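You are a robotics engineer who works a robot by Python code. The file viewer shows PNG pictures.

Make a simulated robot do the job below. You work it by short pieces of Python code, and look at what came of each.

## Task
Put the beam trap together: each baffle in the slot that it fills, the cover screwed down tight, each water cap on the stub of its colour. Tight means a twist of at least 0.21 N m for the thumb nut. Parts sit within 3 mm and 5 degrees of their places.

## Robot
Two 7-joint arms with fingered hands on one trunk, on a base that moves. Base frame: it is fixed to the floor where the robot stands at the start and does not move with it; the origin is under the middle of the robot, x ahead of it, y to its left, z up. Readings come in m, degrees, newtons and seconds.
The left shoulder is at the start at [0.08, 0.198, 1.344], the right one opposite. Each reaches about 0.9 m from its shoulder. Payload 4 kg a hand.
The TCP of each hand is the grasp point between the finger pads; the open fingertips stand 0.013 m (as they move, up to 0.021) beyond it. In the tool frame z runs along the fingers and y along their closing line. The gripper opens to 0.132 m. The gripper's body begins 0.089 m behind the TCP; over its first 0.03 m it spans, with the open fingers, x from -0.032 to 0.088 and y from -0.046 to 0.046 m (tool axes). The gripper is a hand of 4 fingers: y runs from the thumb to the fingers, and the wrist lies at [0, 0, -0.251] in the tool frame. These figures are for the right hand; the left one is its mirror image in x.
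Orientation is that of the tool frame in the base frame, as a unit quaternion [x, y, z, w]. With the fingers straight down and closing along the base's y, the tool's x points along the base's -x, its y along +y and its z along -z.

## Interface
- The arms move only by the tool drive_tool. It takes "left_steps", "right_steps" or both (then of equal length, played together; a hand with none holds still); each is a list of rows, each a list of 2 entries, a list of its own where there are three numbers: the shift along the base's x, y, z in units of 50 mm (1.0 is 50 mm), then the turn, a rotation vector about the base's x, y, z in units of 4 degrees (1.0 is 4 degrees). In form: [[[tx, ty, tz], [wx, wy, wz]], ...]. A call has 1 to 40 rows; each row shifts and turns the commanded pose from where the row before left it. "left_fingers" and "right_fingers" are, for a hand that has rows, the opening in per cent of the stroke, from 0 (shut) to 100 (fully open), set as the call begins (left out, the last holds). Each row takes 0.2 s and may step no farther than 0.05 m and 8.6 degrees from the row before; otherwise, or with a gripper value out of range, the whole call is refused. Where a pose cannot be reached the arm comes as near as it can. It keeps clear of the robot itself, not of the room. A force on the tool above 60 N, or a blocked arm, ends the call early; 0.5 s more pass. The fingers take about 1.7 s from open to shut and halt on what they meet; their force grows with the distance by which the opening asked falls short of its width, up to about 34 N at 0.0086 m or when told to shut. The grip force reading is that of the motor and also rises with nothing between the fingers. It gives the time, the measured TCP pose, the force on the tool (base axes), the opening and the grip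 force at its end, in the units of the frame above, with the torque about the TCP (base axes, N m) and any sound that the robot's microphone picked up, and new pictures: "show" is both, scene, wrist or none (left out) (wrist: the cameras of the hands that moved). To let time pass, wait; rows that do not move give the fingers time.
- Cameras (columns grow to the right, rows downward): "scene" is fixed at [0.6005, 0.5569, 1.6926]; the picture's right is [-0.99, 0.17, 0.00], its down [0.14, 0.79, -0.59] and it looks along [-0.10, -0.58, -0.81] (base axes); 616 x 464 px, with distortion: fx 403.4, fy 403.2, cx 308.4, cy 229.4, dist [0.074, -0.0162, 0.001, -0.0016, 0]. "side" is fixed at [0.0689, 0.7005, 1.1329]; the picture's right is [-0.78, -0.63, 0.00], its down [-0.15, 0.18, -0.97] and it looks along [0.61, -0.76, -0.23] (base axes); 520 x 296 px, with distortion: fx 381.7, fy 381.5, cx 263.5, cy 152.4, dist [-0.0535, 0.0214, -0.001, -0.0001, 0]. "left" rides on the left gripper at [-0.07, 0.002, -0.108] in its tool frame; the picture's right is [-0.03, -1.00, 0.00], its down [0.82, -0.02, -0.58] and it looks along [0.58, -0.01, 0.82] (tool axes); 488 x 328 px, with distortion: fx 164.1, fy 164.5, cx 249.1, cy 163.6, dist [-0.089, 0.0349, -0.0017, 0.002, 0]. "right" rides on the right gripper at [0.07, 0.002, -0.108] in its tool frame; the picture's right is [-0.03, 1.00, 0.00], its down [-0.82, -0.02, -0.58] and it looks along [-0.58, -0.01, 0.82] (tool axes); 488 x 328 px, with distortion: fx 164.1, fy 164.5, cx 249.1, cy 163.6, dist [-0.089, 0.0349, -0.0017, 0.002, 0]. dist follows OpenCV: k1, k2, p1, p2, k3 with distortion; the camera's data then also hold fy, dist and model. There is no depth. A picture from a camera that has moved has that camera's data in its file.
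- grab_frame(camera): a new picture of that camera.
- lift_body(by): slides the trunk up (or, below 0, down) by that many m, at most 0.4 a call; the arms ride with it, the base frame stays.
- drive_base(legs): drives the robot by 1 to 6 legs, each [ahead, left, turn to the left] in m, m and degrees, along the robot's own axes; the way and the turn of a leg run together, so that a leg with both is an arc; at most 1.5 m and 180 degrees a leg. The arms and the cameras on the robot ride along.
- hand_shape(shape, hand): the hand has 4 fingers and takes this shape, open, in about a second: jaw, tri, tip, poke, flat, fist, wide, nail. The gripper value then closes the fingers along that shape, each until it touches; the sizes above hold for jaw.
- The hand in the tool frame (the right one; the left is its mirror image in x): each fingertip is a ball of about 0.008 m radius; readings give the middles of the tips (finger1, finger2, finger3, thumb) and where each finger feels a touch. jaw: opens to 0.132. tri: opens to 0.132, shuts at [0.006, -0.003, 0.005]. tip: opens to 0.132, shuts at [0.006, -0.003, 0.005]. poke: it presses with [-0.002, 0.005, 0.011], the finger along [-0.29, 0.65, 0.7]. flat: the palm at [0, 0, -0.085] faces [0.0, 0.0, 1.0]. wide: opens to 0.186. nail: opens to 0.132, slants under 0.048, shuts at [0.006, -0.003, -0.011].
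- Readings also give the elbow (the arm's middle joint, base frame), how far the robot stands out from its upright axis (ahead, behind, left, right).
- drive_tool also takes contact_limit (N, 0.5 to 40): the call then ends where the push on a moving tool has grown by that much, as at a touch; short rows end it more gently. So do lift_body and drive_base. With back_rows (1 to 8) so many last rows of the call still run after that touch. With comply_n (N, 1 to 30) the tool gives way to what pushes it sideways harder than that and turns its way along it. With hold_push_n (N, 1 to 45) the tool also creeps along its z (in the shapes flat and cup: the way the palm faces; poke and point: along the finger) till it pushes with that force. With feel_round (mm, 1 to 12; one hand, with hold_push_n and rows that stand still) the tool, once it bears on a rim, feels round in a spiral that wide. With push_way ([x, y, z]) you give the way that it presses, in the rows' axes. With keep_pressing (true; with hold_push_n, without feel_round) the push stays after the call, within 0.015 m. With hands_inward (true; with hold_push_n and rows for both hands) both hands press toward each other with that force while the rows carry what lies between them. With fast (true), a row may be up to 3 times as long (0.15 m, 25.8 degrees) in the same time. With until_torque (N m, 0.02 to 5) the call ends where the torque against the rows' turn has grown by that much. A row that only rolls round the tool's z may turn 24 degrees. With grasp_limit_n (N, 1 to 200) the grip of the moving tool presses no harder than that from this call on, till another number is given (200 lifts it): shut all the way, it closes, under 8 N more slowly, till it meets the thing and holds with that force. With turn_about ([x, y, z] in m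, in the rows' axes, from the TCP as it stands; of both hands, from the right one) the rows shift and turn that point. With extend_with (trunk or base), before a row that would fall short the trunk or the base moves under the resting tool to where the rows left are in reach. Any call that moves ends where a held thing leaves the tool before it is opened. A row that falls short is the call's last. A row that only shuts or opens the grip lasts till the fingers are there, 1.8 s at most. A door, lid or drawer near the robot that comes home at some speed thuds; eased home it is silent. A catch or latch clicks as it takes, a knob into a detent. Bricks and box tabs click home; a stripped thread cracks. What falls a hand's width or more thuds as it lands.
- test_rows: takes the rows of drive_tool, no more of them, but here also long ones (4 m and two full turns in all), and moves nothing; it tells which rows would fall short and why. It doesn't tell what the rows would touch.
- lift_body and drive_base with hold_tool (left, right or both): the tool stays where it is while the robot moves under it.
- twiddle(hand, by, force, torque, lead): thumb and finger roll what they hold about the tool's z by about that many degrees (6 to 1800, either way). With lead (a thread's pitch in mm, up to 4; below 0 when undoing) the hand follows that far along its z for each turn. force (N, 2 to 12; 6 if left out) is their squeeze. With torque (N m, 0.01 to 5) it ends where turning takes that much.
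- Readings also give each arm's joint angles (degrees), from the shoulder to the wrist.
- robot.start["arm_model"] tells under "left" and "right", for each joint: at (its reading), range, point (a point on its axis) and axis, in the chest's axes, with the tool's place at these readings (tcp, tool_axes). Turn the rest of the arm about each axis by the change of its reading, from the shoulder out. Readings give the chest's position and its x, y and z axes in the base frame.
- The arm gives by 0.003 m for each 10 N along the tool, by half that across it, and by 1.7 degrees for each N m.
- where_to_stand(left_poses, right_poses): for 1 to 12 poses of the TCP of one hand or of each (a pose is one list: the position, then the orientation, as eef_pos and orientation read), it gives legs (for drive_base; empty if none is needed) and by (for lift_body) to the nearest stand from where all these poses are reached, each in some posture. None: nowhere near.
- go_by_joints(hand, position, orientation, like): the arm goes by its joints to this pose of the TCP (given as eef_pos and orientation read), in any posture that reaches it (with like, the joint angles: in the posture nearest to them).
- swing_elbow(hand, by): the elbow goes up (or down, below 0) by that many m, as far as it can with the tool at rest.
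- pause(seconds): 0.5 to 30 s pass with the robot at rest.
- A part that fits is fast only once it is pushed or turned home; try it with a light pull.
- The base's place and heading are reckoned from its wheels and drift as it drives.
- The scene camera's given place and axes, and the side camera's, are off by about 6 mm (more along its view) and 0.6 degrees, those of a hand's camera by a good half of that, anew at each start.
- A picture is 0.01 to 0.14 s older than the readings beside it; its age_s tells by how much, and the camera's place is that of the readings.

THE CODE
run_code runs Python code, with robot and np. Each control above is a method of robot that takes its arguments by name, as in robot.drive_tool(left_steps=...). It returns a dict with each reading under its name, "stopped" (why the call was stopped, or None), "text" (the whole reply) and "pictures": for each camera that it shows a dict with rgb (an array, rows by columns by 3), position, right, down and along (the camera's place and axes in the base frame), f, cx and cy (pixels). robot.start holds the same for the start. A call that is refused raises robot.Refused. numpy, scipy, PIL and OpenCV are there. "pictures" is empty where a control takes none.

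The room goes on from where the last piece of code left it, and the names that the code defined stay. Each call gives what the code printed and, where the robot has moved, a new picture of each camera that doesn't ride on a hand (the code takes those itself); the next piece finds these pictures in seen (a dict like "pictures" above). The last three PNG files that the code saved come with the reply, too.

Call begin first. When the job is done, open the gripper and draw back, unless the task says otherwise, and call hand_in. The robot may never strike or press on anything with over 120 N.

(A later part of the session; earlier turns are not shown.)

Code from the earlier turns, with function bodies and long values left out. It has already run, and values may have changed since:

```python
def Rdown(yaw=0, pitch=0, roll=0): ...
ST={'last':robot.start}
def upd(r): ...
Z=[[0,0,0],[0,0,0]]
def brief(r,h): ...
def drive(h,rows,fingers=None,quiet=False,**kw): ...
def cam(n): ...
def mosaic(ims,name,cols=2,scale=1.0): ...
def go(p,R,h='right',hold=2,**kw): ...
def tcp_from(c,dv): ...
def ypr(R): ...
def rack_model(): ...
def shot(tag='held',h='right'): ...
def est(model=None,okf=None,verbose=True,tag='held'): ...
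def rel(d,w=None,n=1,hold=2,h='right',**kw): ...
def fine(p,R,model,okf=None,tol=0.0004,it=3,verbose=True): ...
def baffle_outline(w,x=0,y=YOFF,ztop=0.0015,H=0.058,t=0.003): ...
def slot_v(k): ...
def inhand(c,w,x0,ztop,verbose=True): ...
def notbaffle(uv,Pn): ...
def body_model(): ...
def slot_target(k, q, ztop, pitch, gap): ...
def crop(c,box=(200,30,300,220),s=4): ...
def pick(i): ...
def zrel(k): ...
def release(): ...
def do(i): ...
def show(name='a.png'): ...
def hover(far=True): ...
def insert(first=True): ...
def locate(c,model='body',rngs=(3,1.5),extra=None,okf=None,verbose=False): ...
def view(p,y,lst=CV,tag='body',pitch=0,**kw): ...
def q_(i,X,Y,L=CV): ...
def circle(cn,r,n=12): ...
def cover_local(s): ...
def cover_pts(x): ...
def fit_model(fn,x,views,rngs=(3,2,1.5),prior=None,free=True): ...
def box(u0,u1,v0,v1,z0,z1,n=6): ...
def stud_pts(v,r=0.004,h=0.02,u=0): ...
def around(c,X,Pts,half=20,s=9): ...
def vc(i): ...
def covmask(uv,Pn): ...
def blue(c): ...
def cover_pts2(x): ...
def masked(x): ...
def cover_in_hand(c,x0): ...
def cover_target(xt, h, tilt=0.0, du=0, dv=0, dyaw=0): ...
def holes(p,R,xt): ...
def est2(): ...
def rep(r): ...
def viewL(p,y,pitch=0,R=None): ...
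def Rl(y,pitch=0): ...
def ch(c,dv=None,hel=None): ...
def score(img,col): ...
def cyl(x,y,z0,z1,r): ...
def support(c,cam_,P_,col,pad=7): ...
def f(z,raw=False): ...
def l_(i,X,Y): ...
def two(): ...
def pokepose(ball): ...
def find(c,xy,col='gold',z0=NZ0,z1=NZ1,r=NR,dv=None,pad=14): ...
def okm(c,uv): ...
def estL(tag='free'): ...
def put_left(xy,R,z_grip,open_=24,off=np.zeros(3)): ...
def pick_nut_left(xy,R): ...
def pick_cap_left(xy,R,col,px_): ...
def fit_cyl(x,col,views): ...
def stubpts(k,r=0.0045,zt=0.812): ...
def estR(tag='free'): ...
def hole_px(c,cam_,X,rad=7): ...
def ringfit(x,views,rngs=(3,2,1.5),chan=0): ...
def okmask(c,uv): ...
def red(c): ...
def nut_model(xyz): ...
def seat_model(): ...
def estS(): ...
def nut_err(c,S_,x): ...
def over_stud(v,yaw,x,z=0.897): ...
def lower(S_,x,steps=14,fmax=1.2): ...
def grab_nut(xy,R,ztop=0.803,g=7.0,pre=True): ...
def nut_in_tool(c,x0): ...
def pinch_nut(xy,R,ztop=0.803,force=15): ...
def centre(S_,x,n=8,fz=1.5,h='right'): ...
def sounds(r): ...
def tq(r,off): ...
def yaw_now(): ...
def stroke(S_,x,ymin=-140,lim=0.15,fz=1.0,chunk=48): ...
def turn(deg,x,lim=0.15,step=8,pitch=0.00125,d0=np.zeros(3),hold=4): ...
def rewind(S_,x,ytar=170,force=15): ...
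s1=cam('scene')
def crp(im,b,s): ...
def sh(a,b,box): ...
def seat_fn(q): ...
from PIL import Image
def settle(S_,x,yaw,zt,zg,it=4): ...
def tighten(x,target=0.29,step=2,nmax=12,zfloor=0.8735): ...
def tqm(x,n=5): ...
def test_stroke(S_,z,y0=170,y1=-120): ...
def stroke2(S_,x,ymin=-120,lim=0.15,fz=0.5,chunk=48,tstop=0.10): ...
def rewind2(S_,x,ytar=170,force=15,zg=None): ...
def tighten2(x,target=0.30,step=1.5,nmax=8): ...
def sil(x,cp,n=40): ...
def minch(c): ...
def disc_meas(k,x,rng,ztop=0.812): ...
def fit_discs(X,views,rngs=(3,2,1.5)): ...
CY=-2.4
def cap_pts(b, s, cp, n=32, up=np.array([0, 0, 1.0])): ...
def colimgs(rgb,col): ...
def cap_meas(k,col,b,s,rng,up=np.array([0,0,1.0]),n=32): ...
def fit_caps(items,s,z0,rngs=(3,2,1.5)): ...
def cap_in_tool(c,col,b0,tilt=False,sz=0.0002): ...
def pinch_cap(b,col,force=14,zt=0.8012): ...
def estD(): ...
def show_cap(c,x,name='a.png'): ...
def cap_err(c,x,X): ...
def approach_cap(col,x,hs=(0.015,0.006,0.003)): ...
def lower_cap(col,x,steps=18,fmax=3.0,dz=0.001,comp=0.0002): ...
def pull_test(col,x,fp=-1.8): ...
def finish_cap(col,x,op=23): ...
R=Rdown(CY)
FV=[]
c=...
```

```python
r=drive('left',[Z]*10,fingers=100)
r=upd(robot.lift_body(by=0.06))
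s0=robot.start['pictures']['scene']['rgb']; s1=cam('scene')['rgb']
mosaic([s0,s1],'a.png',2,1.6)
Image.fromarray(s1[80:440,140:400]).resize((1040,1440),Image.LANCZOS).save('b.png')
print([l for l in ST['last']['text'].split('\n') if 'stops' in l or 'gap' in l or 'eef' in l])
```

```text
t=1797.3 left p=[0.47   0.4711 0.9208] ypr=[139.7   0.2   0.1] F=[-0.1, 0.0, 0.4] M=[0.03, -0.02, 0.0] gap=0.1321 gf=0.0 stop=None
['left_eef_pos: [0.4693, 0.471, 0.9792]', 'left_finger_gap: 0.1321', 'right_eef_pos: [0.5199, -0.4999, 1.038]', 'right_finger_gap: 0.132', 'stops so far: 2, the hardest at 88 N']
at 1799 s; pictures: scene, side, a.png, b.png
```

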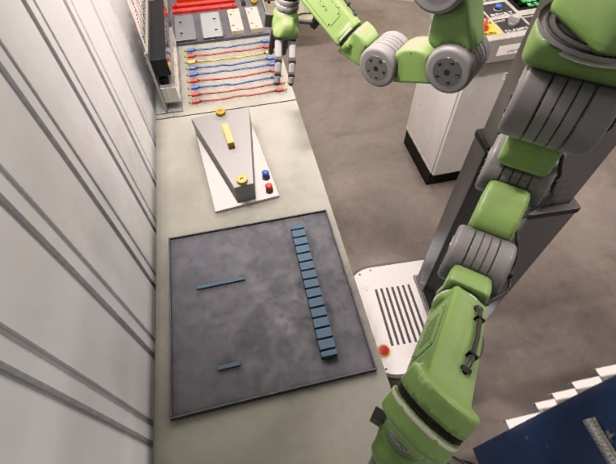

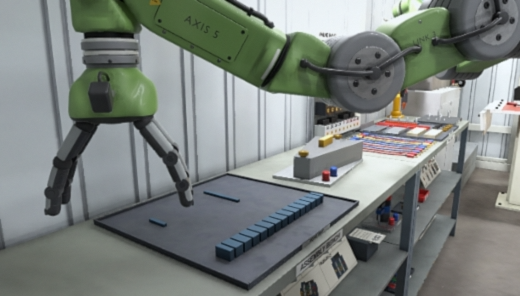

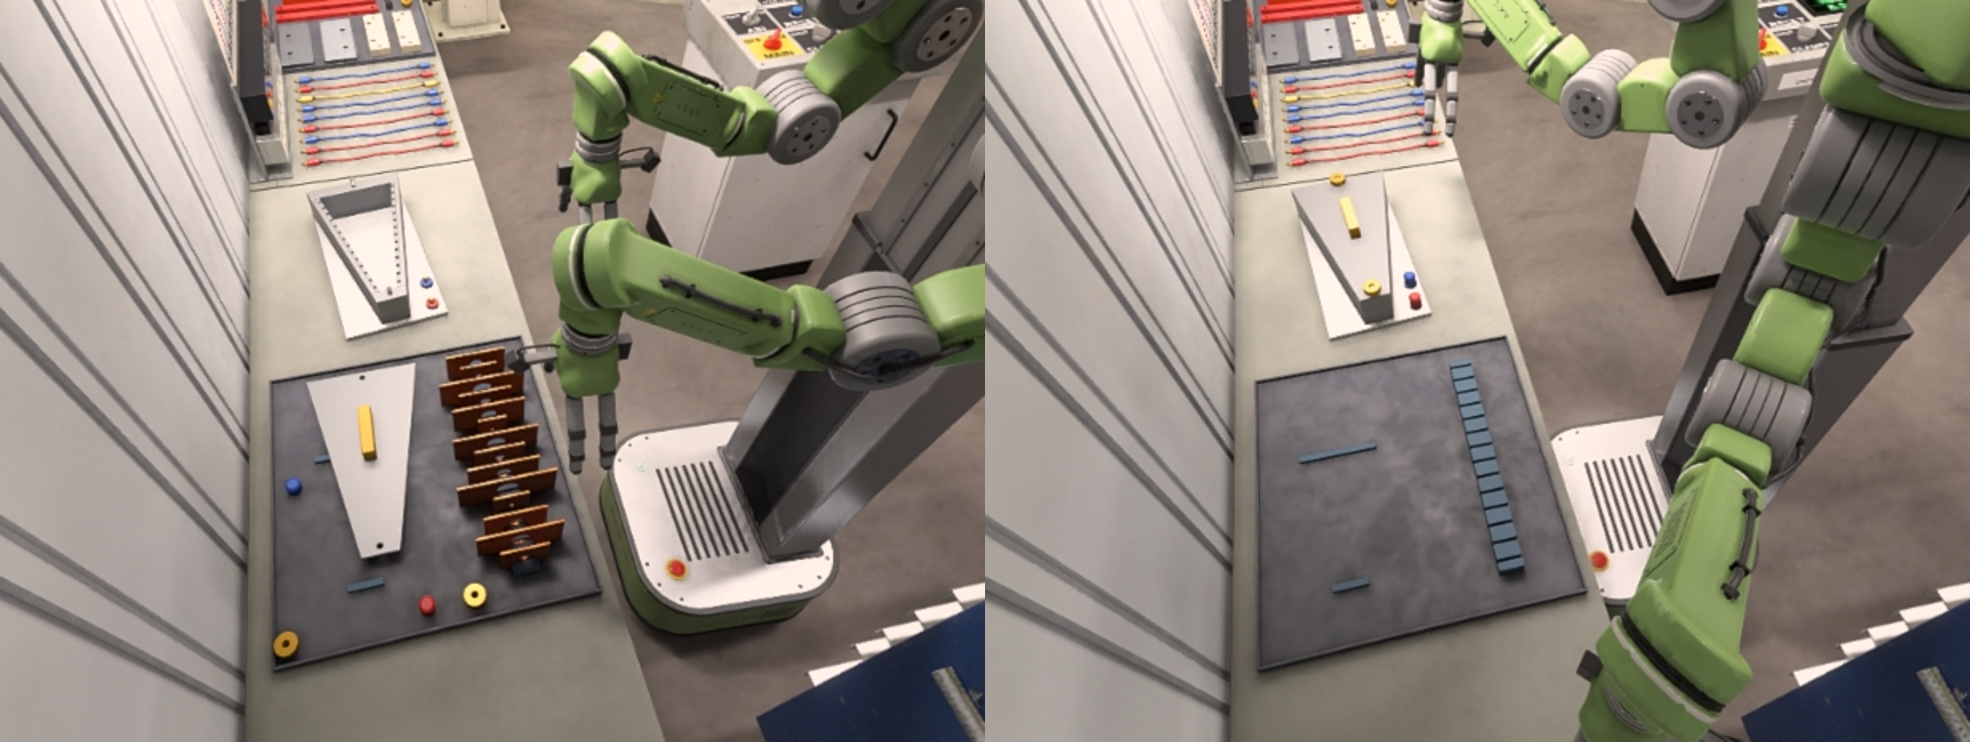

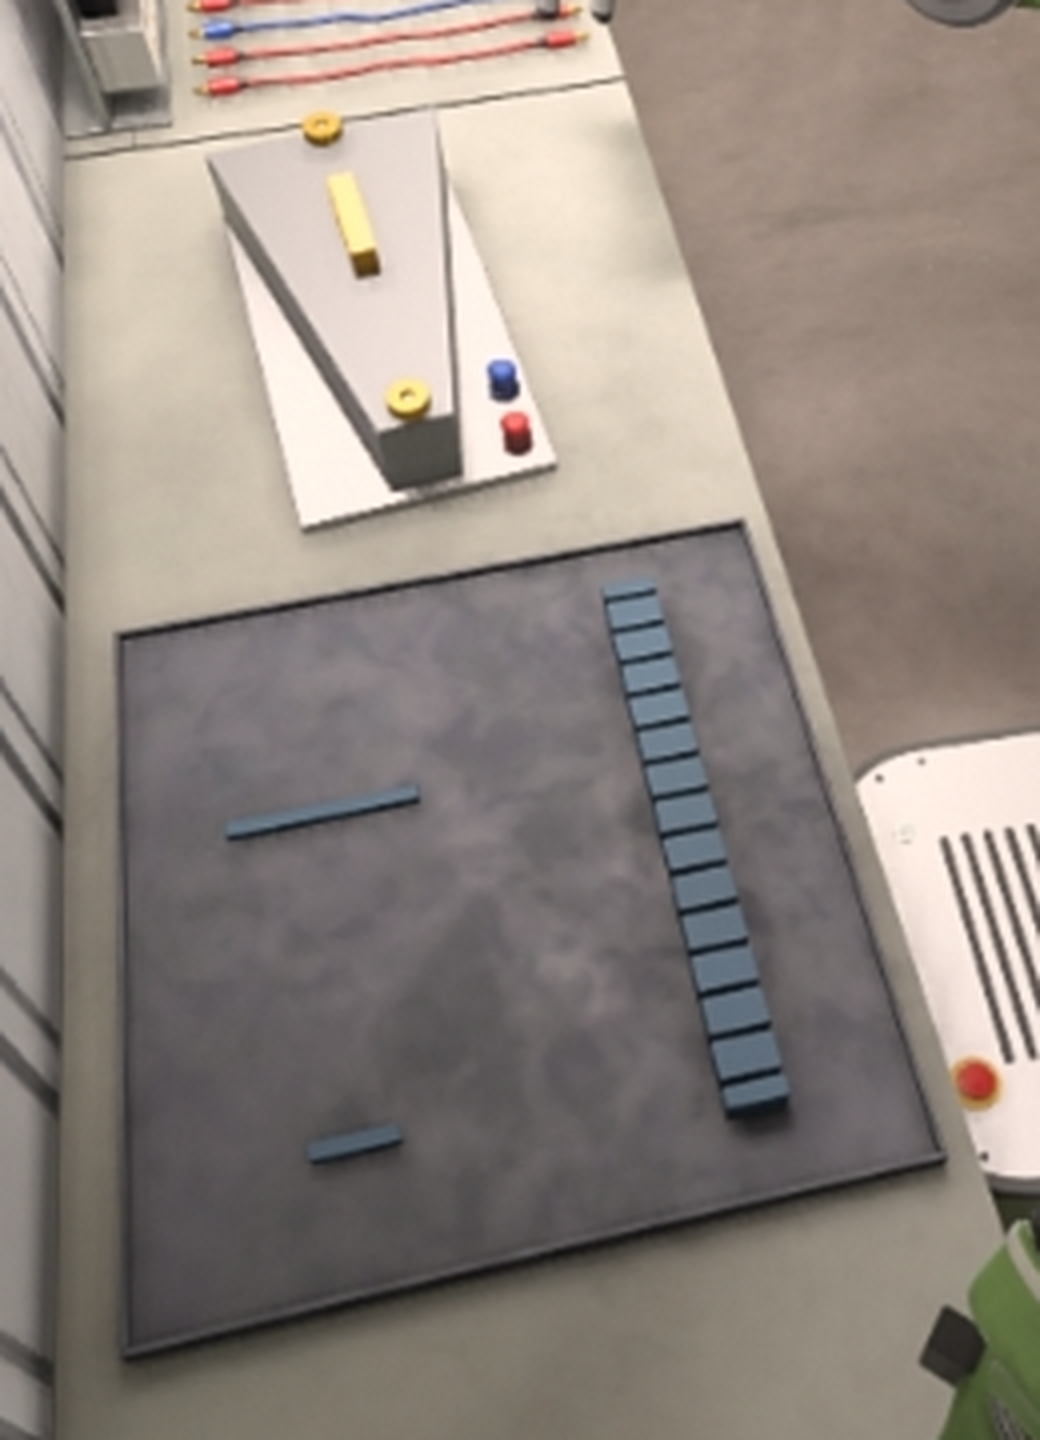

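Request:
hand_in()

```text
Handed in.
```

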